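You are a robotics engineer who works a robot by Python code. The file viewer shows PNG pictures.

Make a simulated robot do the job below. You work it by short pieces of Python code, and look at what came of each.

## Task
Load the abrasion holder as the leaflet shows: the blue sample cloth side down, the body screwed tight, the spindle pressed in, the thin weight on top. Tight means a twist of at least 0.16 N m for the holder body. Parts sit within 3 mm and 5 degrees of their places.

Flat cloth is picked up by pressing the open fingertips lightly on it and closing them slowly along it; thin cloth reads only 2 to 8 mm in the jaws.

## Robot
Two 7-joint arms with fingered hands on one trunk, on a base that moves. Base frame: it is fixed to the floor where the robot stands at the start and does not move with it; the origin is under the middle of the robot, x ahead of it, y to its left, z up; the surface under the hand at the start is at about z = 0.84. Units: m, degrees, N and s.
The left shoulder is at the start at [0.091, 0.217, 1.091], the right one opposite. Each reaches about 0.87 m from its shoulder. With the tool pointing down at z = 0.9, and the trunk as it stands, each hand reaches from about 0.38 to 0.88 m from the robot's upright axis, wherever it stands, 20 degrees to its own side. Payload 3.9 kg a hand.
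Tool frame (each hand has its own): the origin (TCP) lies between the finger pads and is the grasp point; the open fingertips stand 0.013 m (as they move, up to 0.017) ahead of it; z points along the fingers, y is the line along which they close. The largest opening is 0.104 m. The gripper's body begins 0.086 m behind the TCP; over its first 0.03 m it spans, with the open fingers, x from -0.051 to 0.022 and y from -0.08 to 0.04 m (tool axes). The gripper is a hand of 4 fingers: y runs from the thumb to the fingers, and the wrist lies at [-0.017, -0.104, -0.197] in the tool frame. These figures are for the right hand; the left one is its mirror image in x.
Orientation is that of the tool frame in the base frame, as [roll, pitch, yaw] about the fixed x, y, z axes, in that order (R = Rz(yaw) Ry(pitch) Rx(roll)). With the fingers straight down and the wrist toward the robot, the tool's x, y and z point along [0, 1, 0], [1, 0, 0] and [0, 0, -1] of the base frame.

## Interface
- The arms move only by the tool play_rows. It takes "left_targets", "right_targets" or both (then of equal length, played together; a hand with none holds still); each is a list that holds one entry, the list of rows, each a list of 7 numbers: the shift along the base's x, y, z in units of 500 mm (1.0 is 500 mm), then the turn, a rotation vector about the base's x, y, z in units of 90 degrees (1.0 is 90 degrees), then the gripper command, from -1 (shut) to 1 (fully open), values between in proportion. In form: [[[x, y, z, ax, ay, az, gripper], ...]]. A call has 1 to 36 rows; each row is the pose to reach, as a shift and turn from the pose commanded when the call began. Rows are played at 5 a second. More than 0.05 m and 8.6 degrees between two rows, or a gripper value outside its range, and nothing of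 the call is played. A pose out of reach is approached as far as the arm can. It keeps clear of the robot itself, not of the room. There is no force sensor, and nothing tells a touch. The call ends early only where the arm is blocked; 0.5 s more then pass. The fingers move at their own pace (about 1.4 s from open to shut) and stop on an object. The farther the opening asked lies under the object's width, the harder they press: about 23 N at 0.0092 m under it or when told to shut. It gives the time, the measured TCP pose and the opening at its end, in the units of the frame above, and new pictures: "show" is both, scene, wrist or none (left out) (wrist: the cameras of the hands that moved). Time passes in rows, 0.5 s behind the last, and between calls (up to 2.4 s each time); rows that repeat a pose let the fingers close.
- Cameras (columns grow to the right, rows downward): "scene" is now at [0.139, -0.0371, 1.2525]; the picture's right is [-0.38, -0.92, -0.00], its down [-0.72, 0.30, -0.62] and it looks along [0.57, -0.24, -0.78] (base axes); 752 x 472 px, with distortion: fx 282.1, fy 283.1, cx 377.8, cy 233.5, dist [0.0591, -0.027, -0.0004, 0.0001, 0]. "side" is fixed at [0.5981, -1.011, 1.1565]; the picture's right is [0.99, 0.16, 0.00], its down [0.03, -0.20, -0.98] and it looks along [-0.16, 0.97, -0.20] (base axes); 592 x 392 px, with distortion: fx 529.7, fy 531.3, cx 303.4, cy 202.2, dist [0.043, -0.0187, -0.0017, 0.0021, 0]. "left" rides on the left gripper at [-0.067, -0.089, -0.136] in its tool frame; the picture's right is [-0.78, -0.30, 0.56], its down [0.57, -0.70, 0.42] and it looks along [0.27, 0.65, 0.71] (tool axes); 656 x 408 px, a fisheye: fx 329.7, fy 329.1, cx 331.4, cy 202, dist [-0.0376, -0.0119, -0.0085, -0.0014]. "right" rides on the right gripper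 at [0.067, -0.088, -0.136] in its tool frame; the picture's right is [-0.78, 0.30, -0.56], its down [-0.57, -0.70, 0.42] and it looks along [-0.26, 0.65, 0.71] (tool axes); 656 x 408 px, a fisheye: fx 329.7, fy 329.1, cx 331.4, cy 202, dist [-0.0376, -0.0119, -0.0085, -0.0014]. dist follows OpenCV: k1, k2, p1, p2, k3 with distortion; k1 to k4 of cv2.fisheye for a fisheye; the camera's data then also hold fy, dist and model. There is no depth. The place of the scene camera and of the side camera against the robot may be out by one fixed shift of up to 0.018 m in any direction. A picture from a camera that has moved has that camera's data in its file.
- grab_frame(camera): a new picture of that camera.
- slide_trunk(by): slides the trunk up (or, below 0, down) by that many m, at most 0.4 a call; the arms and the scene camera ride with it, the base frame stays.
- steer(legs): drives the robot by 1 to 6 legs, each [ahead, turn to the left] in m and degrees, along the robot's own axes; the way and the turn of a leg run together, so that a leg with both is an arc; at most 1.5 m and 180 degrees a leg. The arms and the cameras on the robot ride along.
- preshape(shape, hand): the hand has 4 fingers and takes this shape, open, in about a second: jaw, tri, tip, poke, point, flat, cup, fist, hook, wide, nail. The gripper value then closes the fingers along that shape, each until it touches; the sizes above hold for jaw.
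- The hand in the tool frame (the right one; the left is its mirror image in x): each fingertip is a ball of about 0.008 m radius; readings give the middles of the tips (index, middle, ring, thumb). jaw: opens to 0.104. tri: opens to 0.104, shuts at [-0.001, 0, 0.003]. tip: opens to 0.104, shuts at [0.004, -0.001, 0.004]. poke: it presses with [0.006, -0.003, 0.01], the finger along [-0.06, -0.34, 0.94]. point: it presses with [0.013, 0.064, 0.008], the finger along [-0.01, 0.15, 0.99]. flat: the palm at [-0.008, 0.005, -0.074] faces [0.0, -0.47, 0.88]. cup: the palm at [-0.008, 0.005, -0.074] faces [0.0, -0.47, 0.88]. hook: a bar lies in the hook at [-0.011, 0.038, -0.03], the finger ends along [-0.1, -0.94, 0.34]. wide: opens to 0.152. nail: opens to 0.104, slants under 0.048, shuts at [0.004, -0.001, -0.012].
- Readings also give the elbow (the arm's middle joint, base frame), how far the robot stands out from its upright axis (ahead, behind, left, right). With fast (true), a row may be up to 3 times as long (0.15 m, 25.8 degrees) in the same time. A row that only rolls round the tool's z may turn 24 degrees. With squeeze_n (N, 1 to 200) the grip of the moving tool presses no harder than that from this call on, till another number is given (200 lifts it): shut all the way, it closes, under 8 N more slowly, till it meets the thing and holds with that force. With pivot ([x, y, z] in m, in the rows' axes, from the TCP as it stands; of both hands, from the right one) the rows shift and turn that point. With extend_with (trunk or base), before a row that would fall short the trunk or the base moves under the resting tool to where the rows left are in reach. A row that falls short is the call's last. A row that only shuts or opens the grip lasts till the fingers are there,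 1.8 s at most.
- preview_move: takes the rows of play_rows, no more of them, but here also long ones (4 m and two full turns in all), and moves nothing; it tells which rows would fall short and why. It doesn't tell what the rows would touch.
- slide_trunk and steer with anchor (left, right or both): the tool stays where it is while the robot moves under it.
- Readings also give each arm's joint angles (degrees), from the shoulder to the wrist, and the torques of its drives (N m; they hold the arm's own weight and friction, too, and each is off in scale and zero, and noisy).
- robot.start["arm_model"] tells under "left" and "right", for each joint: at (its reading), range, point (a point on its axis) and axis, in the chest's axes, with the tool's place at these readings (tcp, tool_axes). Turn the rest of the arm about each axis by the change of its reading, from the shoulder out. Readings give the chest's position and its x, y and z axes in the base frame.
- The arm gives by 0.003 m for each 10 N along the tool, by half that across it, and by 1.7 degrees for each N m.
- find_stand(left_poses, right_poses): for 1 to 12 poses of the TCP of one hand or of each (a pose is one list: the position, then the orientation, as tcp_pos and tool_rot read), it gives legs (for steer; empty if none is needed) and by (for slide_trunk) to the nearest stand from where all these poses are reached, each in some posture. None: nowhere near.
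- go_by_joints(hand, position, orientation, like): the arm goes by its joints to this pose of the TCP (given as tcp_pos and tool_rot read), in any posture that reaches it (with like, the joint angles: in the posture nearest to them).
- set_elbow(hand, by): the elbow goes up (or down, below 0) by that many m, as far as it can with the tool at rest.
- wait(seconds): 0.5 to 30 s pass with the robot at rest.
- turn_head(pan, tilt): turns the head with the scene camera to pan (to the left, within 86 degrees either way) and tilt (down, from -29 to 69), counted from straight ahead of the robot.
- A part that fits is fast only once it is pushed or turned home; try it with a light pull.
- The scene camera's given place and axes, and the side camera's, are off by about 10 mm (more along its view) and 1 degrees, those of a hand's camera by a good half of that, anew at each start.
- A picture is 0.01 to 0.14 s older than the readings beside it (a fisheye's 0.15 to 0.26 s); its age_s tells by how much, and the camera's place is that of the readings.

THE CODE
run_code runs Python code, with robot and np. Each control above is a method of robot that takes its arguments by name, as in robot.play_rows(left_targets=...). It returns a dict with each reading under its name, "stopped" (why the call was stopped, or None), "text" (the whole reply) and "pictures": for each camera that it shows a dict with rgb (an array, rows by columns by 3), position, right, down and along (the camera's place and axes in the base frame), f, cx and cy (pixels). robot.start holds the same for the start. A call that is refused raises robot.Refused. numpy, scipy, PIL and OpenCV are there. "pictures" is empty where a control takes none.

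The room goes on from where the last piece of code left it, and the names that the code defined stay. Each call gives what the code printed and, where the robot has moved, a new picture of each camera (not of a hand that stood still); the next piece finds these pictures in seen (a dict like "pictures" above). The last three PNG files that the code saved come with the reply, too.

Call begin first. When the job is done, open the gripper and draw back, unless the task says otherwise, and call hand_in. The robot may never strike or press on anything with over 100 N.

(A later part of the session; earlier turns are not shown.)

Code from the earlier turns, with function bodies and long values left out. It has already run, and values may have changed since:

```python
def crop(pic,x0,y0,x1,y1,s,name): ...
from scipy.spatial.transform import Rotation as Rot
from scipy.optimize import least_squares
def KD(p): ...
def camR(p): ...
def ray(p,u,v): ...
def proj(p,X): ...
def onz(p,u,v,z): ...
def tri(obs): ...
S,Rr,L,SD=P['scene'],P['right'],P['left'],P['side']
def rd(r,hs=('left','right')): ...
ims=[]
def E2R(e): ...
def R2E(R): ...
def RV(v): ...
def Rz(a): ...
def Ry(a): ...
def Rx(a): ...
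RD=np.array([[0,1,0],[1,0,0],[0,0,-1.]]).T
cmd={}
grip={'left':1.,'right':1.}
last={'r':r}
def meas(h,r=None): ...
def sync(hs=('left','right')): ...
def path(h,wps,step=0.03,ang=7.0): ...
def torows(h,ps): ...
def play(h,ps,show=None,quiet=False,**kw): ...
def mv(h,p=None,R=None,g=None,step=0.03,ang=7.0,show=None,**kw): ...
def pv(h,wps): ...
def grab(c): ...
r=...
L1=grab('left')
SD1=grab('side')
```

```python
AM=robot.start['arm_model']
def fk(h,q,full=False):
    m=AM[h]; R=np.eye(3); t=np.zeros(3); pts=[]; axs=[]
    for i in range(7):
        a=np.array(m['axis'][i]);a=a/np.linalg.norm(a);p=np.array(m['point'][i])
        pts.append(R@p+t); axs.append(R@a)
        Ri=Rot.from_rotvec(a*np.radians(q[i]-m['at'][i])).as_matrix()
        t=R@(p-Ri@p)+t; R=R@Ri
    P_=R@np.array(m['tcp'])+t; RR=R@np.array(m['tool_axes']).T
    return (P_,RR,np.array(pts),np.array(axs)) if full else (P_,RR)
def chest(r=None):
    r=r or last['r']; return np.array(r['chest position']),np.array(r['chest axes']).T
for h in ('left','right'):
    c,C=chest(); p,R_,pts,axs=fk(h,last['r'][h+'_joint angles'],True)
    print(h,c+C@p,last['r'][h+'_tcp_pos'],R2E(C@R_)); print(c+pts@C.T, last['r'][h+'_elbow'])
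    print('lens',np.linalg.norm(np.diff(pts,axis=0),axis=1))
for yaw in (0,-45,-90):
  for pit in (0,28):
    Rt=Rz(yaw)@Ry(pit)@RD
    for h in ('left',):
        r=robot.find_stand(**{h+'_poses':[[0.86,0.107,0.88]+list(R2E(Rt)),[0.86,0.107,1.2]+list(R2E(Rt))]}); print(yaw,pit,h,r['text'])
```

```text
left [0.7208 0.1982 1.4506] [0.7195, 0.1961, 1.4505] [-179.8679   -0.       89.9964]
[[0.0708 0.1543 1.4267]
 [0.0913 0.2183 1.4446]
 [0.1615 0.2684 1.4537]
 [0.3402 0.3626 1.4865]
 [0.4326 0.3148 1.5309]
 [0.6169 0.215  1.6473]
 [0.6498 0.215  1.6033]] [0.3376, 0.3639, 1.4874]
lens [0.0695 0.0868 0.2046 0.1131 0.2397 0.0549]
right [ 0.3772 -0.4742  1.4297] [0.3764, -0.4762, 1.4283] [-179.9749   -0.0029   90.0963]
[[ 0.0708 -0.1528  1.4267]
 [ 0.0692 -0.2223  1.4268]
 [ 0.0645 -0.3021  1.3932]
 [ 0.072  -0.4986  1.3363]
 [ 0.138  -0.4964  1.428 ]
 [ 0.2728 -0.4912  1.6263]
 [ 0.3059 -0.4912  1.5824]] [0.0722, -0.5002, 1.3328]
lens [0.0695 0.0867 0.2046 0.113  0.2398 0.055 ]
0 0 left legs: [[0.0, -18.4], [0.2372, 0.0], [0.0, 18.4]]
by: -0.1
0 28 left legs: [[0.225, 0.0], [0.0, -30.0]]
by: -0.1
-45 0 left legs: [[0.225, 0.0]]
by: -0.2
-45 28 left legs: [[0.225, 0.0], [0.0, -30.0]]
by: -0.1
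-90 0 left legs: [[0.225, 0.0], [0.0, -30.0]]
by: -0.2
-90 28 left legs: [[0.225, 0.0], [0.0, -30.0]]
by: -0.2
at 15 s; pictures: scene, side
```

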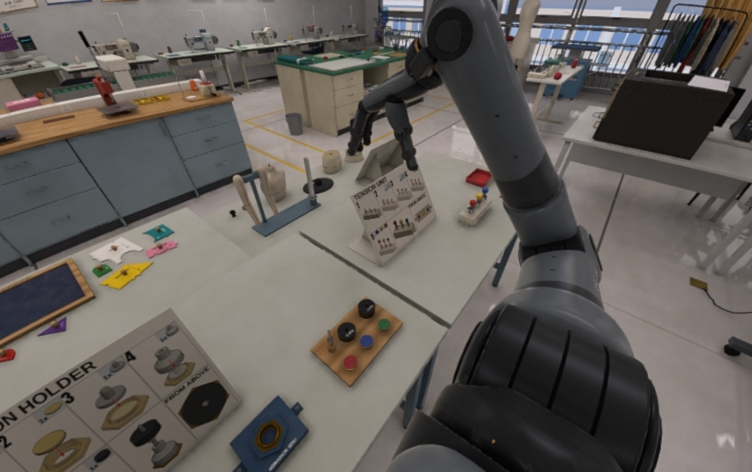

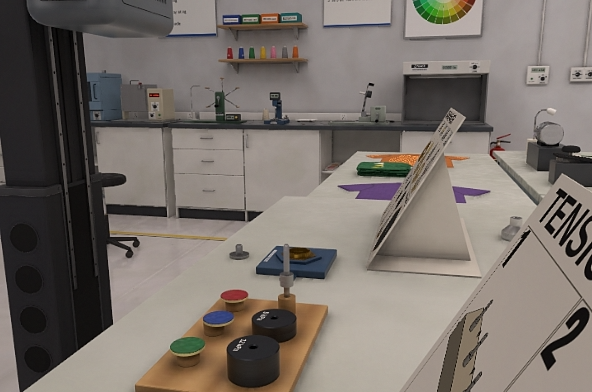

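```python
r=robot.turn_head(pan=0,tilt=69); last['r']=r; D0=r['pictures']['scene']; crop(D0,0,0,752,472,2,'a.png')
r=robot.slide_trunk(by=-0.15); last['r']=r
D1=grab('scene'); crop(D1,0,0,752,472,2,'b.png'); sync()
crop(S,0,200,752,472,2,'c.png')
```

```text
at 19 s; pictures: scene, right, left, side, a.png, b.png, c.png
```

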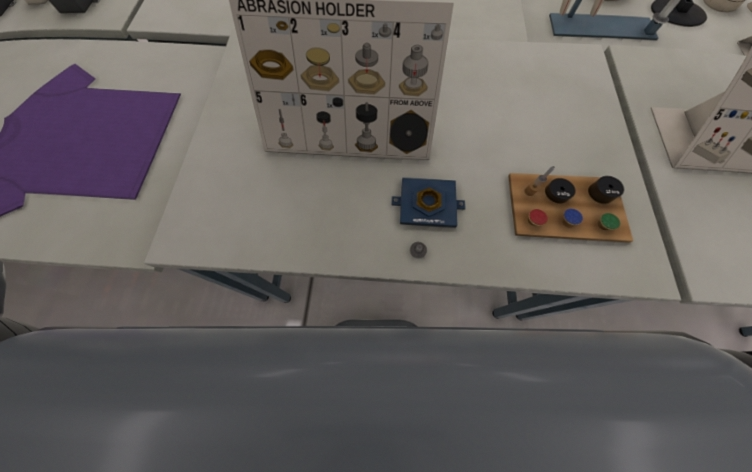

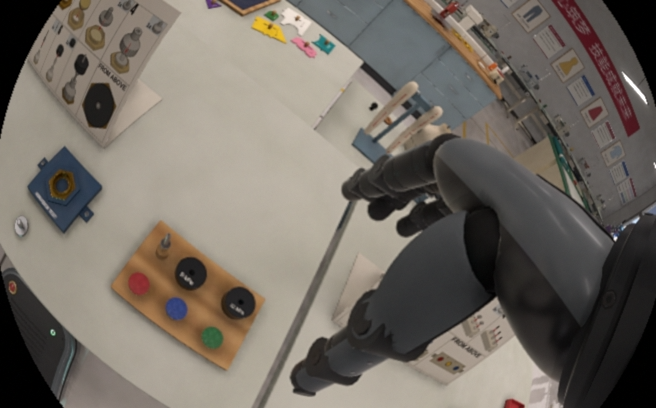

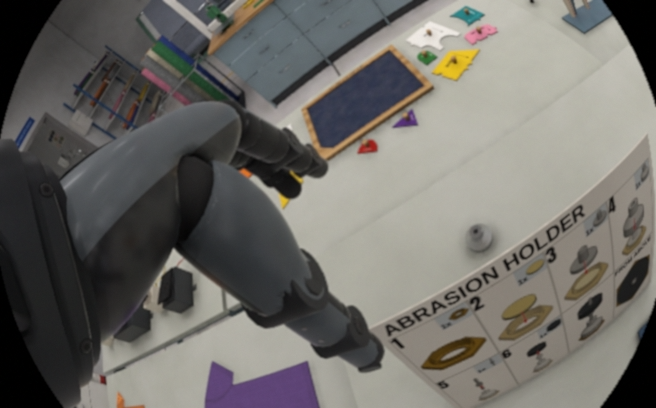

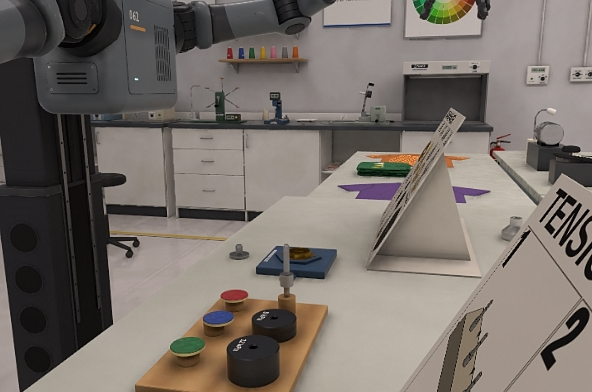

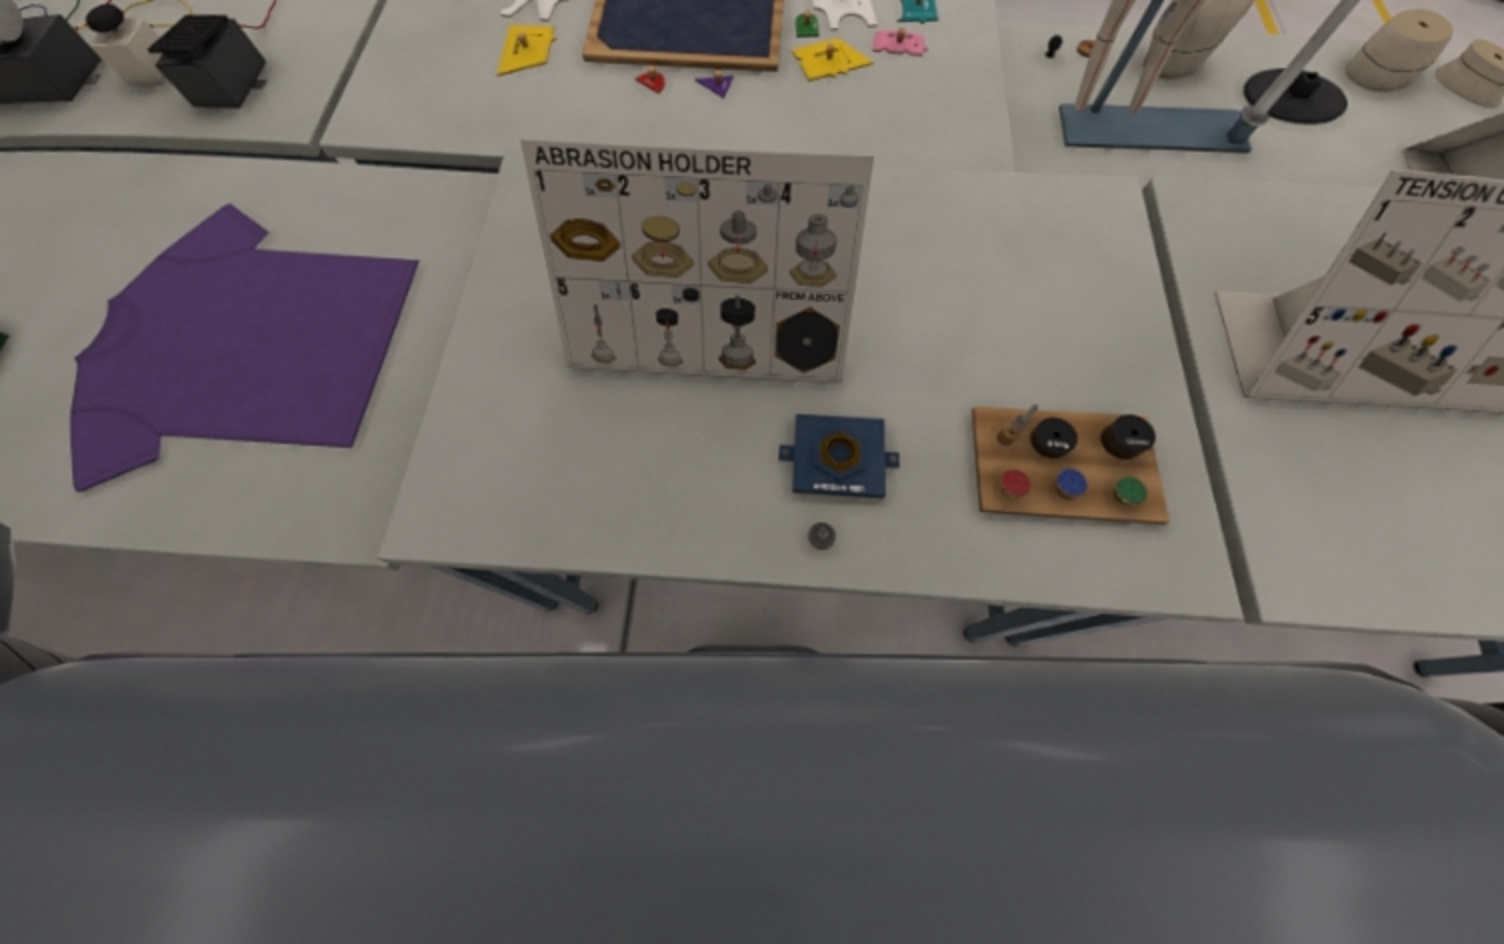

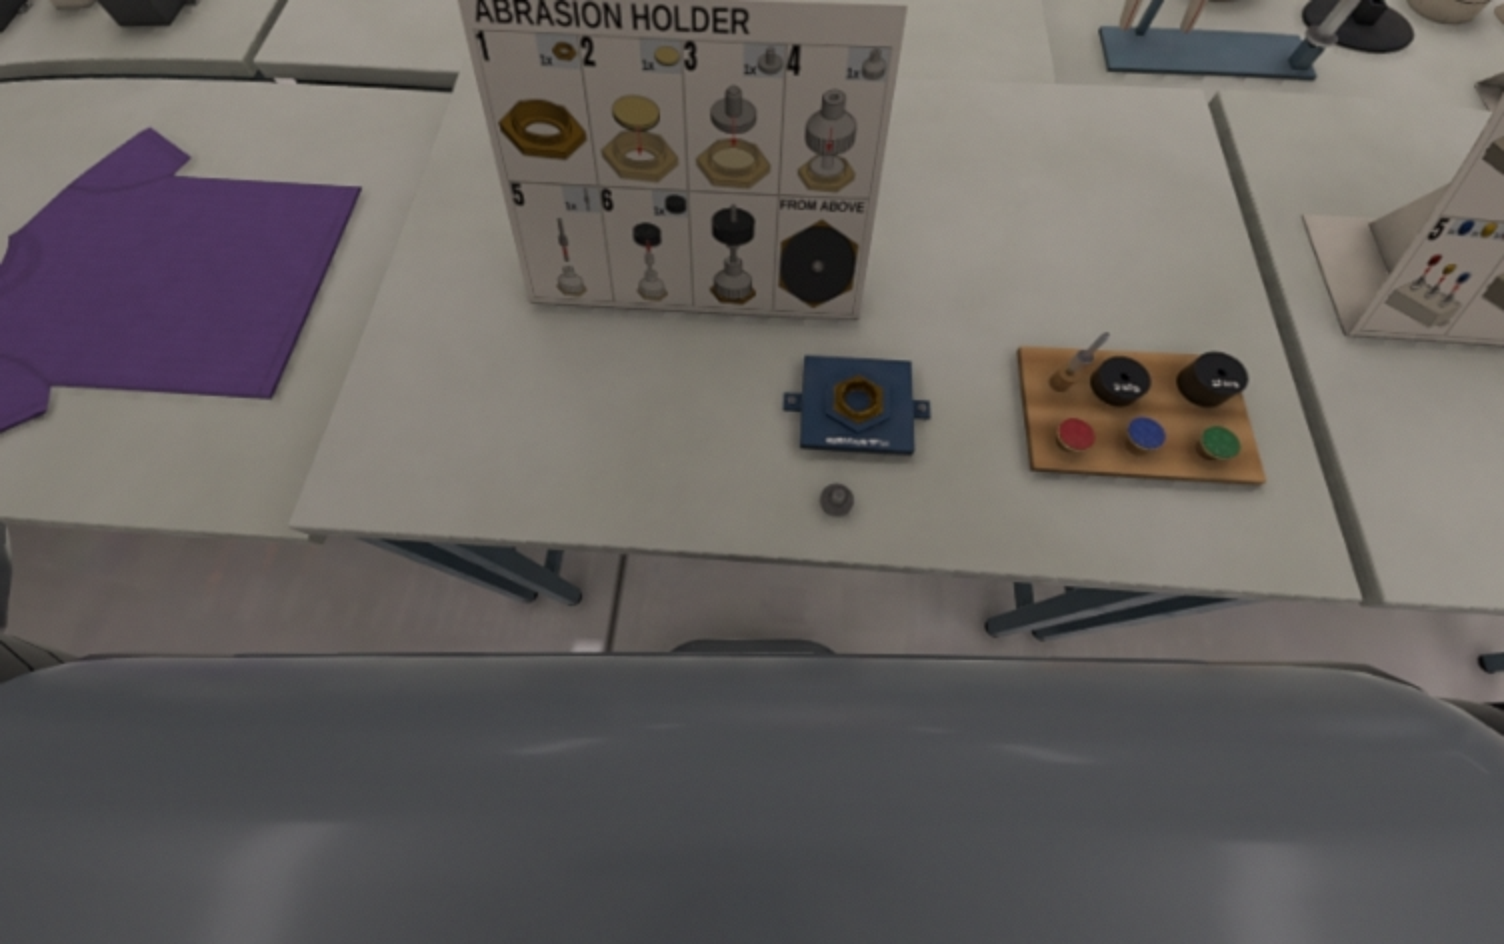

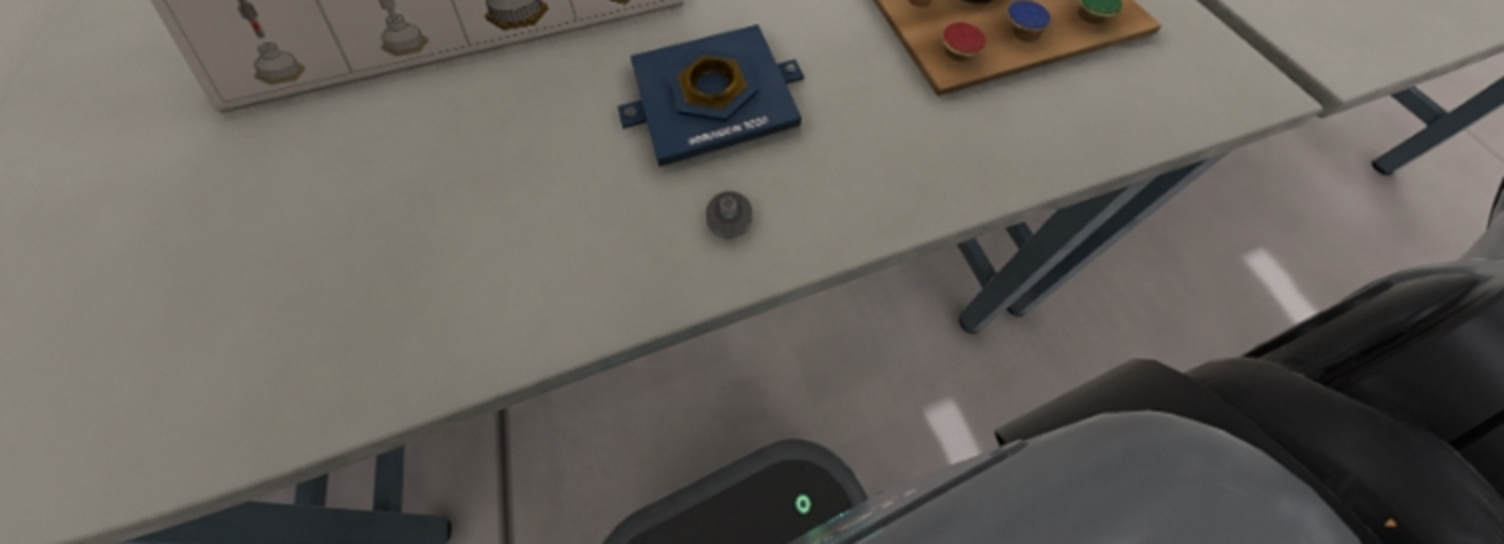

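```python
print('legs',onz(D1,289,299,0.0),onz(D1,495,314,0.0),'base front',onz(D1,377,320,0.25),onz(S,415,422,.25),onz(S,305,468,.25))
print('edge',onz(D1,146,262,.84),onz(D1,400,282,.84),onz(D1,680,299,.84))
print('leaflet',[onz(D1,u/2,v/2,.84) for u,v in ((531,303),(858,318))], tri([(D0,522/2,141/2),(L1,415,336),(SD,452,108)]), tri([(D0,873/2,157/2),(L1,631,190),(SD,466,116),(L,410,9)]))
A0=np.array([0.555,-0.128,0.84]);A1=np.array([0.59,0.284,0.84]);B0=np.array([0.711,-0.143,1.118]);B1=np.array([0.74,0.27,1.118])
LP=np.array([(A0*(1-s)+A1*s)*(1-t)+(B0*(1-s)+B1*s)*t for s in np.linspace(0,1,22) for t in np.linspace(0,1,14)])
LP=np.vstack([LP]+[[np.array([0.77,y,0.84])*(1-t)+np.array([0.68,y,1.04])*t for t in np.linspace(0,1,8)] for y in np.linspace(-0.1,0.24,12)])
def armpts(h,q,c,C):
    p,R_,pts,axs=fk(h,q,True); p=c+C@p;R_=C@R_;pts=c+pts@C.T
    sx=-1 if h=='left' else 1
    out=[]
    for a,b,r0 in ((pts[1],pts[3],0.055),(pts[3],pts[5],0.048),(pts[5],pts[6],0.05)):
        for t in np.linspace(0,1,9): out.append(list(a+(b-a)*t)+[r0])
    for v,r0 in (([0.067,-0.088,-0.136],0.04),([-0.012,-0.03,-0.1],0.05),([-0.012,0.04,-0.06],0.04),([-0.012,0.06,-0.02],0.035),([0,-0.06,-0.02],0.015)):
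        out.append(list(p+R_@(np.array(v)*[sx,1,1]))+[r0])
    return p,R_,np.array(out)
def clear(ap,obs): return (np.linalg.norm(ap[:,None,:3]-obs[None],axis=2)-ap[:,3:4]).min(1)
from scipy.optimize import minimize
def ik(h,p,R,c,C,q0,w=0.002,margin=3):
    lo=np.array(AM[h]['range'])[:,0]+margin;hi=np.array(AM[h]['range'])[:,1]-margin
    q0=np.clip(np.array(q0,float),lo+.01,hi-.01)
    def f(q):
        pp,RR=fk(h,q); return np.r_[(c+C@pp-p)*100,Rot.from_matrix(C@RR@R.T).as_rotvec()*20,(q-q0)*w]
    s=least_squares(f,q0,bounds=(lo,hi),max_nfev=60); e=f(s.x); return s.x,np.linalg.norm(e[:3])/100,np.degrees(np.linalg.norm(e[3:6])/20)
q0=last['r']['left_joint angles']
import time; t0=time.time()
for bx,hd in ((0.2,0),(0.2,-25),(0.17,-35)):
  for cz in (1.25,1.35):
    for yaw in (-45,-75):
      for pit in (0,10):
        Rt=Rz(yaw)@Ry(pit)@RD; c=np.array([bx,0,cz]);C=Rz(hd)
        q,e,ea=ik('left',np.array([0.86,0.107,0.875]),Rt,c,C,q0)
        _,_,ap=armpts('left',q,c,C); cl=clear(ap,LP)
        print(bx,hd,cz,yaw,pit,np.round(q),round(e,3),round(ea,1),'clear',round(cl.min(),3),cl.argmin())
print(time.time()-t0)
```

```text
legs [0.3286 0.4396 0.    ] [ 0.2596 -0.5664  0.    ] base front [0.209  0.0033 0.25  ] [ 0.1834 -0.1735  0.25  ] [0.2077 0.1467 0.25  ]
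edge [0.2831 0.4866 0.84  ] [ 0.2391 -0.0464  0.84  ] [ 0.2082 -0.602   0.84  ]
leaflet [array([0.5655, 0.2796, 0.84  ]), array([ 0.5451, -0.1265,  0.84  ])] (array([0.7306, 0.2706, 1.1083]), [0.022, 0.0152, 0.0137]) (array([ 0.7067, -0.1415,  1.1109]), [0.0236, 0.0115, 0.0104, 0.0043])
0.2 0 1.25 -45 0 [ 52.  45. -63.  84.  67. -43.   3.] 0.0 0.0 clear -0.038 15
0.2 0 1.25 -45 10 [ 57.  40. -64.  77.  69. -54.   1.] 0.0 0.0 clear -0.028 14
0.2 0 1.25 -75 0 [ 52.  35. -48.  67.  87. -62. -49.] 0.0 0.0 clear -0.041 14
0.2 0 1.25 -75 10 [ 58.  33. -55.  64.  83. -65. -43.] 0.0 0.0 clear -0.038 14
0.2 0 1.35 -45 0 [ 48.  35. -67.  68.  67. -33.  -6.] 0.0 0.0 clear -0.039 15
0.2 0 1.35 -45 10 [ 53.  30. -67.  60.  69. -44.  -7.] 0.0 0.0 clear -0.032 15
0.2 0 1.35 -75 0 [ 52.  21. -46.  43.  87. -57. -66.] 0.0 0.0 clear -0.038 14
0.2 0 1.35 -75 10 [ 56.  19. -54.  40.  83. -58. -57.] 0.0 0.0 clear -0.03 14
0.2 -25 1.25 -45 0 [ 36.  88. -69. 107.  63. -22.  25.] 0.0 0.0 clear -0.038 15
0.2 -25 1.25 -45 10 [ 40.  83. -65. 103.  74. -37.  16.] 0.0 0.0 clear -0.022 14
0.2 -25 1.25 -75 0 [ 21.  74. -34.  94. 100. -48. -43.] 0.0 0.0 clear -0.04 14
0.2 -25 1.25 -75 10 [ 32.  76. -47.  94.  94. -52. -34.] 0.0 0.0 clear -0.03 14
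0.2 -25 1.35 -45 0 [ 26.  73. -63.  93.  55. -18.  22.] 0.0 0.0 clear -0.042 15
0.2 -25 1.35 -45 10 [ 34.  71. -66.  90.  66. -31.  14.] 0.0 0.0 clear -0.018 15
0.2 -25 1.35 -75 0 [ 20.  60. -36.  80.  95. -46. -53.] 0.0 0.0 clear -0.036 14
0.2 -25 1.35 -75 10 [ 29.  63. -49.  80.  89. -47. -41.] 0.0 0.0 clear -0.019 14
0.17 -35 1.25 -45 0 [ 39. 100. -80. 106.  69. -10.  26.] 0.0 0.0 clear -0.039 15
0.17 -35 1.25 -45 10 [ 40.  96. -74. 102.  85. -27.  12.] 0.0 0.0 clear -0.017 15
0.17 -35 1.25 -75 0 [  8.  84. -27.  90. 114. -44. -52.] 0.0 0.0 clear -0.039 14
0.17 -35 1.25 -75 10 [ 24.  88. -46.  91. 108. -45. -41.] 0.0 0.0 clear -0.018 14
0.17 -35 1.35 -45 0 [ 19.  83. -64.  91.  58.  -9.  26.] 0.0 0.0 clear -0.037 15
0.17 -35 1.35 -45 10 [ 29.  81. -69.  89.  76. -23.  12.] 0.0 0.0 clear -0.01 15
0.17 -35 1.35 -75 0 [  7.  64. -21.  76.  99. -48. -58.] 0.0 0.0 clear -0.039 14
0.17 -35 1.35 -75 10 [ 18.  71. -40.  78.  97. -45. -46.] 0.0 0.0 clear -0.013 14
3.722386360168457
at 19 s; pictures: none, as the robot has not moved
```

```python
rng=np.random.default_rng(0)
TG=np.array([0.86,0.107,0.872])
def opt(h,yfree,n=14):
    lo=np.array(AM[h]['range'])[:,0]+8;hi=np.array(AM[h]['range'])[:,1]-8; lo[3]=25
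    lb=np.r_[lo,0.0,-yfree-1e-4,-40,1.12];ub=np.r_[hi,0.21,yfree+1e-4,40,1.45]
    res=[]
    for k in range(n):
        def f(x):
            c=np.array([x[7],x[8],x[10]]);C=Rz(x[9]); p,R_,ap=armpts(h,x[:7],c,C); cl=clear(ap,LP)
            return np.r_[(p-TG)*100,max(0,abs(R_[2,1])-0.2)*30,max(0,abs(R_[2,0])-0.45)*30,max(0,R_[2,2]+0.5)*30,np.maximum(0,0.09-cl)*10, max(0,x[7]-0.07*x[8]+0.08*abs(np.sin(np.radians(x[9])))-0.22)*50]
        x0=np.r_[rng.uniform([20,20,-100,40,-100,-90,-100],[120,100,100,110,100,60,100]),0.19,rng.uniform(-yfree,yfree),rng.uniform(-30,30),1.3]
        s=least_squares(f,x0,bounds=(lb,ub),x_scale=np.r_[[30]*7,.1,.1,30,.1],max_nfev=50); res.append((s.cost,s.x))
    res.sort(key=lambda a:a[0])
    for cst,x in res[:4]:
        c=np.array([x[7],x[8],x[10]]);C=Rz(x[9]); p,R_,ap=armpts(h,x[:7],c,C); cl=clear(ap,LP)
        print(h,round(cst,3),np.round(x[:7]),x[7:],'R',np.round(R2E(R_)),'z',R_[:,2].round(2),'clear',cl.min().round(3),cl.argmin(),'elb',ap[8,:3].round(2),'wr',ap[17,:3].round(2))
    return res
t0=time.time()
o1=opt('left',0,8);o2=opt('right',0,8); print(time.time()-t0)
o3=opt('left',0.2,6); print(time.time()-t0)
```

```text
left 0.218 [  73.   59. -139.   46.  -52.   66.  -80.] [  0.1711  -0.0001 -39.9881   1.3404] R [-168.  -19.  165.] z [-0.36 -0.13 -0.93] clear 0.052 14 elb [0.67 0.13 1.32] wr [0.9  0.04 1.08]
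left 0.247 [  62.   69. -139.   52.   15.   52.   59.] [  0.1713   0.0001 -40.       1.3535] R [-168.    7.   -6.] z [-0.1   0.21 -0.97] clear 0.05 14 elb [0.66 0.19 1.32] wr [0.91 0.16 1.08]
left 0.247 [  62.   69. -139.   53.   15.   52.   59.] [  0.1713   0.0001 -39.998    1.3533] R [-168.    7.   -6.] z [-0.1   0.21 -0.97] clear 0.05 14 elb [0.66 0.19 1.32] wr [0.91 0.16 1.08]
left 1.077 [ 42.  61. -41.  77. 122. -58. -35.] [  0.2036   0.0001 -11.6556   1.1691] R [167.  27.  30.] z [-0.27 -0.41 -0.87] clear 0.011 13 elb [0.54 0.38 1.09] wr [0.87 0.28 1.01]
right 0.213 [  74.   59. -111.   62.  147.  -37.  -49.] [ 0.1714  0.0001 39.9906  1.3168] R [-168.   -9.  167.] z [-0.2  -0.16 -0.97] clear 0.052 13 elb [ 0.67 -0.11  1.31] wr [0.89 0.03 1.08]
right 0.213 [  75.   59. -112.   63.  147.  -36.  -49.] [ 0.1713  0.0001 39.9911  1.3165] R [-168.   -8.  167.] z [-0.18 -0.17 -0.97] clear 0.053 13 elb [ 0.67 -0.11  1.31] wr [0.89 0.04 1.08]
right 0.703 [ 52.  65. -64.  67. -36.  48. 131.] [ 0.1884 -0.0001 27.1602  1.12  ] R [167. -27. 158.] z [-0.32  0.37 -0.87] clear 0.024 12 elb [ 0.62 -0.28  1.07] wr [ 0.89 -0.06  1.01]
right 0.998 [ 49.  63. -56.  67. -42.  60.  62.] [ 0.1883 -0.0001 27.6151  1.1202] R [ 167.   27. -148.] z [ 0.25  0.42 -0.87] clear 0.018 12 elb [ 0.62 -0.27  1.06] wr [ 0.89 -0.05  1.03]
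10.038471460342407
left 0.047 [ 52.  59. -45.  74. 123. -62. -33.] [  0.2008   0.2001 -25.2414   1.12  ] R [167.  27.  10.] z [-0.39 -0.3  -0.87] clear 0.071 13 elb [0.64 0.47 1.06] wr [0.92 0.27 1.01]
left 0.204 [  70.   60. -111.   59.  152.  -44.  -74.] [  0.1817   0.1531 -39.9833   1.3403] R [-168.    8.   -4.] z [-0.12  0.21 -0.97] clear 0.054 13 elb [0.68 0.28 1.32] wr [0.91 0.17 1.08]
left 0.204 [  68.   61. -139.   54.   13.   47.   71.] [  0.1786   0.1076 -40.       1.3505] R [-168.    8.   -4.] z [-0.13  0.21 -0.97] clear 0.053 13 elb [0.67 0.25 1.32] wr [0.91 0.17 1.08]
left 0.267 [ 44.  66. -51.  66. -42.  68.  57.] [  0.1945   0.2001 -30.6863   1.122 ] R [167. -27. -39.] z [ 0.2  -0.45 -0.87] clear 0.043 30 elb [0.63 0.47 1.06] wr [0.91 0.26 1.03]
14.019780158996582
at 19 s; pictures: none, as the robot has not moved
```

```python
def opt2(h,x0,tx,ty,bx,hd):
    lo=np.array(AM[h]['range'])[:,0]+8;hi=np.array(AM[h]['range'])[:,1]-8; lo[3]=25
    def f(x):
        c=np.array([bx,0,x[7]]);C=Rz(hd); p,R_,ap=armpts(h,x[:7],c,C); cl=clear(ap,LP)
        return np.r_[(p-TG)*100,max(0,abs(R_[2,1])-ty)*30,max(0,abs(R_[2,0])-tx)*30,np.maximum(0,0.09-cl)*10]
    x0=np.clip(x0,np.r_[lo,1.12]+1e-3,np.r_[hi,1.45]-1e-3)
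    s=least_squares(f,x0,bounds=(np.r_[lo,1.12],np.r_[hi,1.45]),x_scale=np.r_[[30]*7,.1],max_nfev=100); x=s.x
    c=np.array([bx,0,x[7]]);C=Rz(hd); p,R_,ap=armpts(h,x[:7],c,C); cl=clear(ap,LP)
    print(h,bx,hd,np.round(x[:7]),x[7].round(3),'R',np.round(R2E(R_)),'clear',cl.min().round(3),cl.argmin(),'elb',ap[8,:3].round(2),'wr',ap[17,:3].round(2),(p-TG).round(3))
    return x
for tx,ty in ((0,0),(0.3,0.0),(0.3,0.15)):
  for bx,hd in ((0.18,40),(0.18,55),(0.2,30)):
    opt2('left',[62,69,-139,52,15,52,59,1.35],tx,ty,bx,-hd)
    opt2('left',[70,60,-111,59,152,-44,-74,1.35],tx,ty,bx,-hd)
    opt2('right',[74,59,-111,62,147,-37,-49,1.32],tx,ty,bx,hd)
  print()
SD2=grab('side'); crop(SD2,0,0,250,392,3,'a.png')
def ony(p,u,v,y):
    o,d=ray(p,u,v); return o+d*(y-o[1])/d[1]
for u,v in ((100,200),(72,200),(111,320)): print([ony(SD2,u,v,y) for y in (-0.08,0,0.08)])
```

```text
left 0.18 -40 [  60.   70. -139.   53.   24.   61.   34.] 1.347 R [-180.    0.  -21.] clear 0.042 13 elb [0.66 0.2  1.31] wr [0.91 0.2  1.07] [ 0.001 -0.     0.001]
left 0.18 -40 [  48.   70.  -89.   47.  156.  -67. -120.] 1.35 R [-180.    0.  -29.] clear 0.037 13 elb [0.66 0.2  1.29] wr [0.92 0.19 1.07] [ 0.001 -0.     0.001]
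right 0.18 40 [  66.   61. -101.   59.  156.  -44.  -90.] 1.325 R [-180.   -0. -165.] clear 0.05 13 elb [ 0.68 -0.13  1.3 ] wr [0.9  0.01 1.07] [ 0.    -0.     0.001]
left 0.18 -55 [  46.   83. -139.   59.   36.   64.   23.] 1.351 R [-180.    0.  -22.] clear 0.057 13 elb [0.68 0.15 1.33] wr [0.92 0.2  1.07] [ 0.001 -0.     0.001]
left 0.18 -55 [  20.   81.  -66.   47.  156.  -71. -129.] 1.359 R [-180.    0.  -35.] clear 0.048 30 elb [0.67 0.17 1.3 ] wr [0.93 0.18 1.07] [ 0.001 -0.     0.001]
right 0.18 55 [  44.   75.  -83.   61.  156.  -47. -100.] 1.36 R [-180.   -0. -159.] clear 0.062 30 elb [ 0.69 -0.1   1.31] wr [0.91 0.02 1.07] [ 0.001 -0.     0.001]
left 0.2 -30 [  67.   62. -139.   54.   19.   58.   39.] 1.343 R [-180.    0.  -20.] clear 0.04 13 elb [0.66 0.23 1.31] wr [0.91 0.2  1.07] [ 0.001 -0.     0.001]
left 0.2 -30 [  60.   59. -100.   46.  156.  -66. -119.] 1.35 R [-180.    0.  -31.] clear 0.039 13 elb [0.66 0.22 1.29] wr [0.93 0.19 1.07] [ 0.001 -0.     0.001]
right 0.2 30 [  73.   46. -105.   54.  156.  -45.  -88.] 1.322 R [-180.   -0. -165.] clear 0.047 13 elb [ 0.67 -0.14  1.29] wr [0.9  0.01 1.07] [ 0.    -0.     0.001]

left 0.18 -40 [  60.   70. -139.   52.   24.   62.   39.] 1.342 R [-180.    3.  -18.] clear 0.041 13 elb [0.66 0.2  1.31] wr [0.92 0.2  1.07] [ 0.    -0.     0.001]
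left 0.18 -40 [  49.   70.  -89.   47.  156.  -67. -114.] 1.344 R [-180.    3.  -24.] clear 0.037 13 elb [0.66 0.2  1.29] wr [0.93 0.19 1.07] [ 0.    -0.     0.001]
right 0.18 40 [  66.   60. -100.   58.  156.  -45.  -85.] 1.322 R [-180.   -4. -170.] clear 0.05 13 elb [ 0.68 -0.13  1.29] wr [0.91 0.01 1.07] [ 0.    -0.     0.001]
left 0.18 -55 [  46.   83. -139.   56.   35.   66.   33.] 1.34 R [-180.    6.  -16.] clear 0.055 13 elb [0.68 0.15 1.32] wr [0.92 0.2  1.07] [ 0.    -0.     0.001]
left 0.18 -55 [  26.   80.  -72.   44.  156.  -76. -123.] 1.34 R [-180.    6.  -33.] clear 0.049 12 elb [0.68 0.16 1.28] wr [0.95 0.17 1.07] [ 0.    -0.     0.001]
right 0.18 55 [ 44.  75. -82.  59. 156. -49. -90.] 1.351 R [-180.   -7. -168.] clear 0.063 13 elb [ 0.69 -0.1   1.3 ] wr [0.92 0.01 1.07] [ 0.    -0.     0.001]
left 0.2 -30 [  67.   62. -139.   53.   19.   58.   45.] 1.34 R [-180.    3.  -16.] clear 0.039 13 elb [0.66 0.23 1.31] wr [0.91 0.2  1.07] [ 0.    -0.     0.001]
left 0.2 -30 [  61.   57. -100.   43.  156.  -69. -115.] 1.344 R [-180.    4.  -28.] clear 0.039 13 elb [0.66 0.21 1.29] wr [0.93 0.19 1.07] [ 0.    -0.     0.001]
right 0.2 30 [  73.   46. -105.   54.  156.  -45.  -84.] 1.32 R [-180.   -3. -169.] clear 0.046 13 elb [ 0.67 -0.14  1.29] wr [0.91 0.01 1.07] [ 0.    -0.     0.001]

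left 0.18 -40 [  61.   68. -139.   52.   17.   55.   53.] 1.358 R [-171.    7.  -11.] clear 0.052 13 elb [0.66 0.19 1.32] wr [0.92 0.17 1.08] [ 0.    -0.     0.001]
left 0.18 -40 [  57.   70. -102.   51.  156.  -59. -101.] 1.35 R [-171.    8.  -16.] clear 0.051 13 elb [0.66 0.19 1.31] wr [0.92 0.16 1.08] [ 0.    -0.     0.001]
right 0.18 40 [  75.   58. -113.   60.  156.  -41.  -63.] 1.315 R [-171.   -9.  175.] clear 0.057 13 elb [ 0.68 -0.1   1.31] wr [0.91 0.03 1.08] [ 0.    -0.     0.001]
left 0.18 -55 [  48.   82. -139.   57.   30.   58.   46.] 1.359 R [-171.   10.   -7.] clear 0.065 13 elb [0.69 0.14 1.33] wr [0.92 0.17 1.08] [ 0. -0.  0.]
left 0.18 -55 [  28.   81.  -78.   50.  156.  -63. -106.] 1.364 R [-171.   11.  -17.] clear 0.059 13 elb [0.68 0.16 1.31] wr [0.93 0.16 1.08] [ 0.    -0.     0.001]
right 0.18 55 [ 55.  75. -98.  62. 156. -42. -71.] 1.349 R [-171.  -12.  178.] clear 0.071 13 elb [ 0.7  -0.08  1.32] wr [0.92 0.03 1.08] [ 0. -0.  0.]
left 0.2 -30 [  68.   60. -139.   53.   12.   52.   60.] 1.351 R [-171.    7.   -8.] clear 0.049 13 elb [0.66 0.22 1.32] wr [0.91 0.17 1.08] [ 0.    -0.     0.001]
left 0.2 -30 [  67.   60. -110.   53.  156.  -56.  -97.] 1.345 R [-171.    8.  -13.] clear 0.05 13 elb [0.67 0.21 1.31] wr [0.92 0.17 1.08] [ 0.    -0.     0.001]
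right 0.2 30 [  79.   43. -116.   55.  156.  -40.  -63.] 1.318 R [-171.   -8.  178.] clear 0.053 13 elb [ 0.67 -0.11  1.3 ] wr [0.9  0.03 1.08] [ 0.    -0.     0.001]

[array([ 0.0437, -0.08  ,  0.9539]), array([-0.0039,  0.    ,  0.9365]), array([-0.0515,  0.08  ,  0.919 ])]
[array([-0.015 , -0.08  ,  0.9518]), array([-0.0677,  0.    ,  0.9343]), array([-0.1204,  0.08  ,  0.9167])]
[array([ 0.0475, -0.08  ,  0.7067]), array([0.0002, 0.    , 0.668 ]), array([-0.0471,  0.08  ,  0.6294])]
at 19 s; pictures: a.png
```

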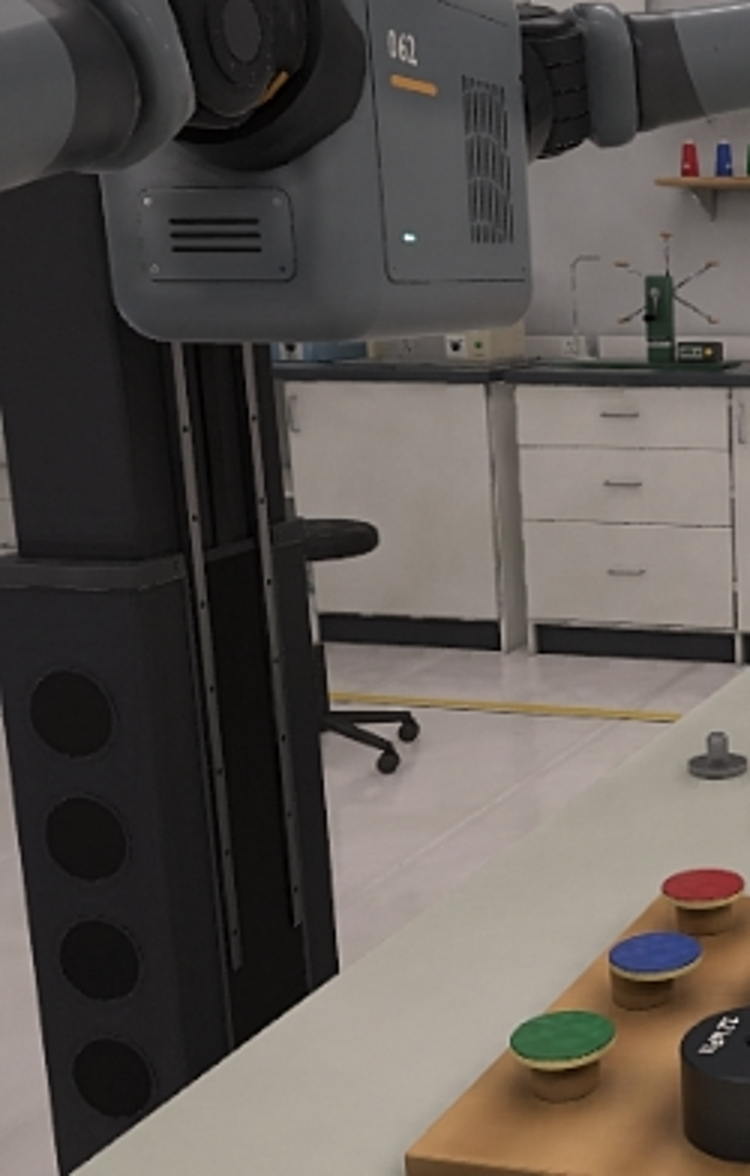

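```python
r=robot.slide_trunk(by=0.19); last['r']=r; sync()
p,_=cmd['left']; mv('left',[0.45,0.28,p[2]-0.03],RD)
r=robot.turn_head(pan=-40,tilt=50)
r=robot.steer(legs=[[0.16,0],[0,50]]); last['r']=r; sync(); print(r['text'])
```

```text
left t 23.9 pos [0.4495 0.2811 1.4614] err mm [-0.5  1.1  2. ] rot err [-0.4 -0.4  0.5] open 0.1036 J [55.2, 125.4, -27.3, 140.0, 105.6, -61.6, 49.0]
time_s: 29.2
left_tcp_pos: [0.2367, 0.5267, 1.4605]
left_tool_rot: [179.9, 0.3, 140.1]
left_opening: 0.1036
left_shape: jaw
left_fingertips: [[-0.0124, 0.0594, 0.0024], [0.0107, 0.0601, 0.0039], [0.0342, 0.0613, -0.0001], [-0.0004, -0.0602, 0.0017]]
left_joint angles: [55.2, 125.3, -27.3, 139.9, 105.7, -61.8, 48.9]
left_joint torques: [4.15, 5.25, 5.65, -8.0, -1.32, 0.39, 0.09]
left_elbow: [-0.1732, 0.3339, 1.6141]
right_tcp_pos: [0.7639, -0.0225, 1.4686]
right_tool_rot: [179.9, 0.0, 139.6]
right_opening: 0.1038
right_shape: jaw
right_fingertips: [[0.0122, 0.059, 0.0025], [-0.0109, 0.0604, 0.0039], [-0.0352, 0.0592, 0.0001], [-0.0005, -0.06, 0.0017]]
right_joint angles: [-4.3, 67.9, 56.3, 125.9, 84.6, -109.8, 17.3]
right_joint torques: [5.79, 12.37, 5.74, 0.48, -0.79, 0.71, 0.15]
right_elbow: [0.5855, -0.2717, 1.3734]
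trunk travel left (down, up): [-0.914, 0.026]
robot x, y, heading: [0.1618, -0.0054, 49.6]
stands out: [0.529, 0.243, 0.547, 0.568]
chest position: [0.1582, -0.0, 1.4615]
chest axes: [[0.6484, 0.7613, -0.0001], [-0.7613, 0.6484, 0.0004], [0.0004, -0.0002, 1.0]]
head pan, tilt: [-40.0, 50.1]
at 29 s; pictures: scene, right, left, side
```

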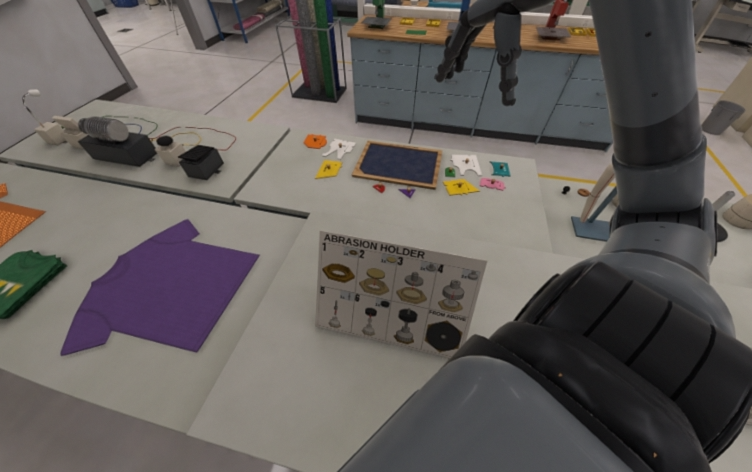

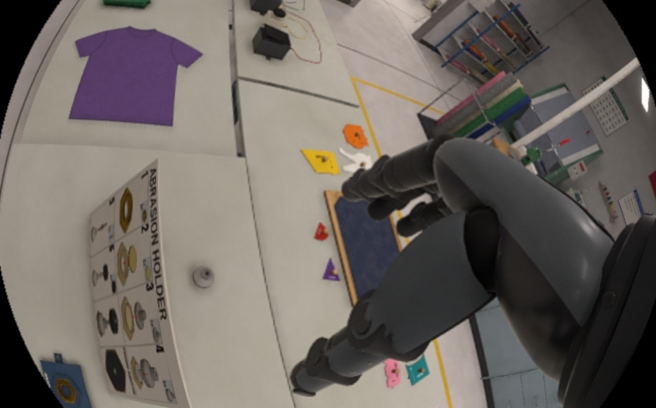

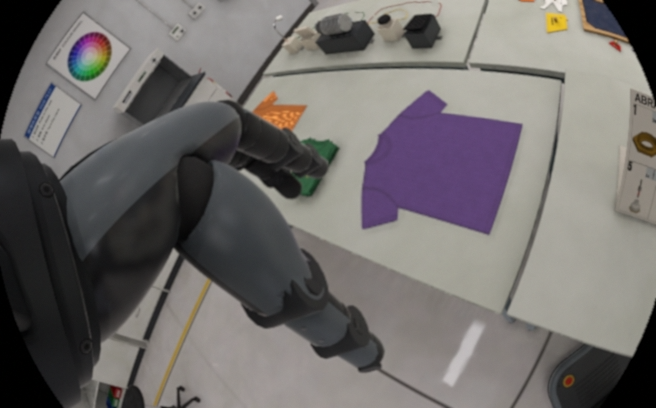

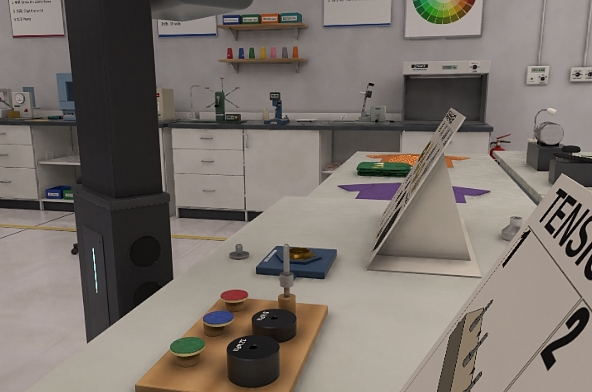

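```python
R1=seen['right']
crop(R1,130,130,300,408,4,'a.png')
print('body top',tri([(L1,488,257),(SD1,516,218),(R1,205,274)]))
print('leaf top L',tri([(L1,415,336),(SD,452,108),(R1,158,160)]))
c,C=chest()
x=opt2('right',[52,72,-92,58,156,-45,-95,1.35],0,0,0.158,49.6)
def ikmax(h,p,R,c,C,q0,obs,want=0.1,margin=8):
    lo=np.array(AM[h]['range'])[:,0]+margin;hi=np.array(AM[h]['range'])[:,1]-margin
    q0=np.clip(np.array(q0,float),lo+.01,hi-.01)
    def f(q):
        pp,RR,ap=armpts(h,q,c,C); return np.r_[(pp-p)*200,Rot.from_matrix(RR@R.T).as_rotvec()*40,np.maximum(0,want-clear(ap,obs))*5,(q-q0)*0.001]
    s=least_squares(f,q0,bounds=(lo,hi),max_nfev=80); pp,RR,ap=armpts(h,s.x,c,C); cl=clear(ap,obs)
    print(np.round(s.x),'e',np.linalg.norm(pp-p).round(4),'clear',cl.min().round(3),cl.argmin(),'elb',ap[8,:3].round(3)); return s.x
Rb=E2R([180,0,-163]); q=x[:7]; QS={}
for z in (0.985,1.05,1.12,1.2,1.3):
    q=ikmax('right',np.array([0.86,0.107,z]),Rb,c,C,q,LP); QS[z]=q
```

```text
body top (array([0.8538, 0.1065, 0.9065]), [0.0045, 0.0024, 0.0027])
leaf top L (array([0.7355, 0.2621, 1.1228]), [0.007, 0.0059, 0.0028])
right 0.158 49.6 [ 54.  68. -90.  53. 156. -50. -98.] 1.341 R [-180.   -0. -161.] clear 0.047 13 elb [ 0.67 -0.1   1.29] wr [0.91 0.01 1.07] [ 0.    -0.     0.001]
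[ 53.  67. -89.  53. 156. -49. -97.] e 0.0 clear 0.06 27 elb [ 0.665 -0.1    1.409]
[ 60.  78. -92.  67. 153. -48. -90.] e 0.0 clear 0.081 27 elb [ 0.668 -0.13   1.46 ]
[ 67.  87. -94.  76. 149. -50. -83.] e 0.0 clear 0.088 30 elb [ 0.66  -0.156  1.501]
[ 75.  94. -92.  83. 144. -55. -74.] e 0.0 clear 0.123 30 elb [ 0.647 -0.181  1.532]
[ 83. 100. -88.  86. 140. -66. -65.] e 0.0 clear 0.2 30 elb [ 0.633 -0.199  1.555]
at 29 s; pictures: a.png
```

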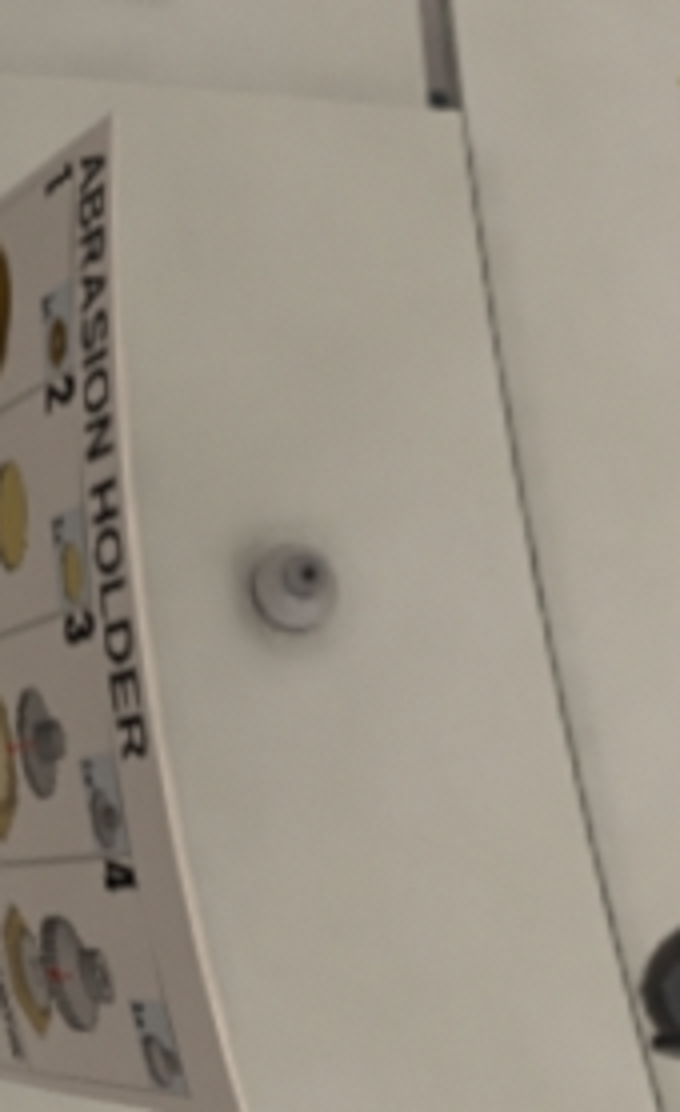

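```python
def gj(h,p,R,like=None):
    a=dict(hand=h,position=[float(v) for v in p],orientation=[float(v) for v in R2E(R)])
    if like is not None: a['like']=[float(v) for v in like]
    r=robot.go_by_joints(**a); last['r']=r
    pm,Rm=meas(h); cmd[h]=(np.array(p,float),R.copy())
    if r['stopped']: sync([h])
    print(h,'gj stopped',r['stopped'],'t',r['time_s'],'err',np.round((pm-p)*1000,1),np.round(np.degrees(Rot.from_matrix(Rm@R.T).as_rotvec()),1),'J',r[h+'_joint angles'],'elb',r[h+'_elbow'],'chest',r['chest position'])
    return r
def armclear(h,obs=None):
    c,C=chest(); _,_,ap=armpts(h,last['r'][h+'_joint angles'],c,C); cl=clear(ap,LP if obs is None else obs); return cl.min().round(3),cl.argmin()
r=gj('right',np.array([0.86,0.107,1.3]),Rb,QS[1.3]); print(armclear('right'))
R2=grab('right')
```

```text
right gj stopped None t 33.4 err [ 0.7 -1.5 -0.4] [-0.   0.1  0.1] J [75.2, 100.0, -79.0, 86.0, 138.4, -66.4, -64.0] elb [0.6337, -0.2034, 1.5495] chest [0.1579, 0.0003, 1.461]
(np.float64(0.2), np.int64(30))
at 33 s; pictures: scene, right, side
```

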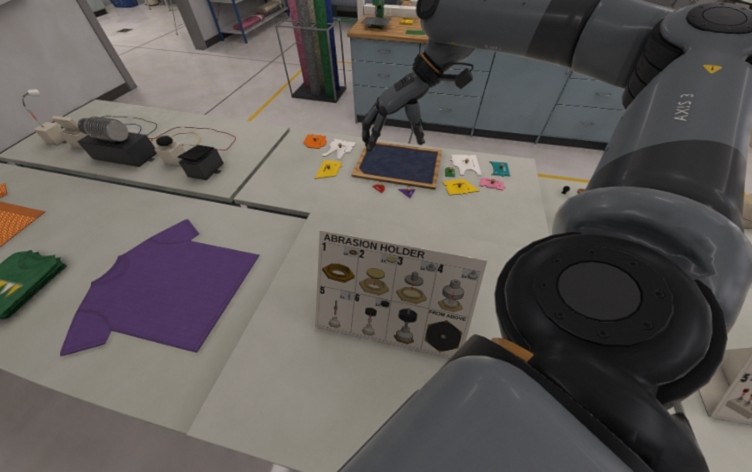

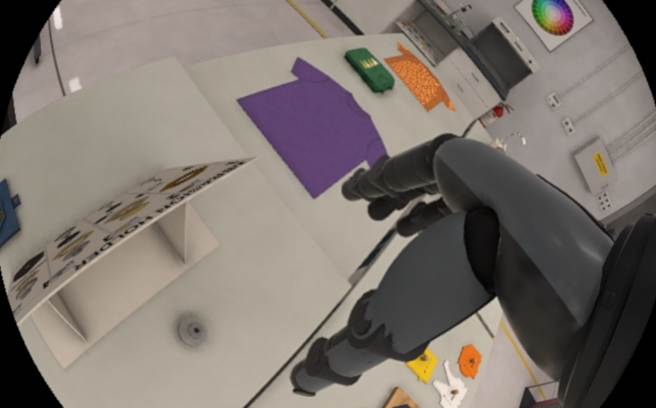

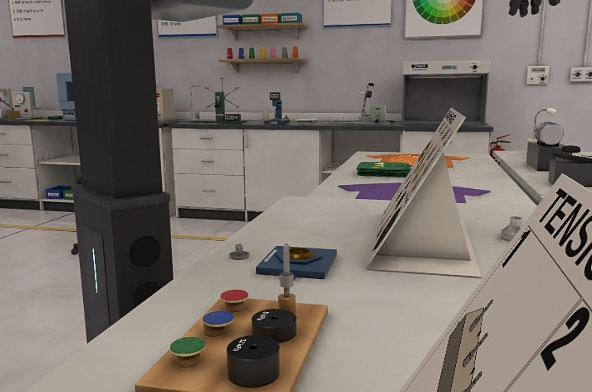

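```python
SH={}
for sh in ('tip','nail','tri'):
    r=robot.preshape(shape=sh,hand='right'); last['r']=r; grip['right']=1
    print(sh,1,r['right_opening'],r['right_fingertips'])
    for g in (0.2,-0.3,-0.8):
        r=play('right',[(*cmd['right'],g)]*2,quiet=True,show='wrist'); SH[sh,g]=(r['pictures']['right'],r['right_fingertips'],r['right_opening'],meas('right'))
        print(sh,g,r['right_opening'],r['right_fingertips'])
r=play('right',[(*cmd['right'],1.0)]*2)
im=np.vstack([np.hstack([SH[sh,g][0]['rgb'][100:408,230:560] for g in (0.2,-0.3,-0.8)]) for sh in ('tip','nail','tri')])
crop(im,0,0,im.shape[1],im.shape[0],1.4,'a.png')
```

```text
tip 1 0.0983 [[0.0119, 0.058, 0.0028], [-0.0105, -0.0026, -0.0447], [-0.0303, -0.0067, -0.0521], [-0.0005, -0.06, 0.0017]]
tip 0.2 0.0656 [[0.01, 0.0376, 0.005], [-0.0114, -0.0034, -0.0453], [-0.0304, -0.0073, -0.0539], [0.0009, -0.0404, 0.0032]]
tip -0.3 0.0369 [[0.009, 0.0252, 0.004], [-0.0114, -0.0034, -0.0453], [-0.0304, -0.0073, -0.0539], [0.0, -0.0267, 0.0032]]
tip -0.8 0.0069 [[0.0081, 0.0105, 0.0049], [-0.0103, -0.0034, -0.0461], [-0.0304, -0.0073, -0.0539], [0.0, -0.0117, 0.0036]]
nail 1 0.1022 [[0.0116, 0.0559, 0.0043], [-0.0108, -0.0029, -0.0466], [-0.0304, -0.0073, -0.0539], [-0.001, -0.0589, 0.0017]]
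nail 0.2 0.067 [[0.0091, 0.0266, -0.0003], [-0.011, -0.0028, -0.0573], [-0.03, -0.0056, -0.0625], [0.0013, -0.0268, -0.0021]]
nail -0.3 0.0358 [[0.0088, 0.0259, -0.0118], [-0.0115, -0.003, -0.0457], [-0.0285, -0.0074, -0.0536], [0.0009, -0.0262, -0.0128]]
nail -0.8 0.0092 [[0.0076, 0.0119, -0.0117], [-0.011, -0.0037, -0.046], [-0.0285, -0.0074, -0.0536], [0.0011, -0.0137, -0.0129]]
tri 1 0.0918 [[0.012, 0.0562, 0.0037], [-0.0111, 0.0531, 0.0042], [-0.0285, -0.0074, -0.0536], [-0.0002, -0.0581, 0.0017]]
tri 0.2 0.0633 [[0.0099, 0.0378, 0.0038], [-0.0113, 0.039, 0.0042], [-0.0285, -0.0074, -0.0536], [-0.0002, -0.0398, 0.0026]]
tri -0.3 0.0369 [[0.0091, 0.026, 0.0041], [-0.0106, 0.026, 0.0026], [-0.0285, -0.0074, -0.0536], [0.0003, -0.0278, 0.0027]]
tri -0.8 0.0101 [[0.0085, 0.0119, 0.0044], [-0.0115, 0.0141, 0.0038], [-0.0285, -0.0074, -0.0536], [0.0011, -0.0131, 0.002]]
right t 56.5 pos [0.8605 0.1057 1.2998] err mm [ 0.5 -1.3 -0.2] rot err [-0.   0.1  0.1] open 0.095 J [75.2, 100.0, -79.0, 86.1, 138.3, -66.5, -63.9]
at 57 s; pictures: scene, right, side, a.png
```

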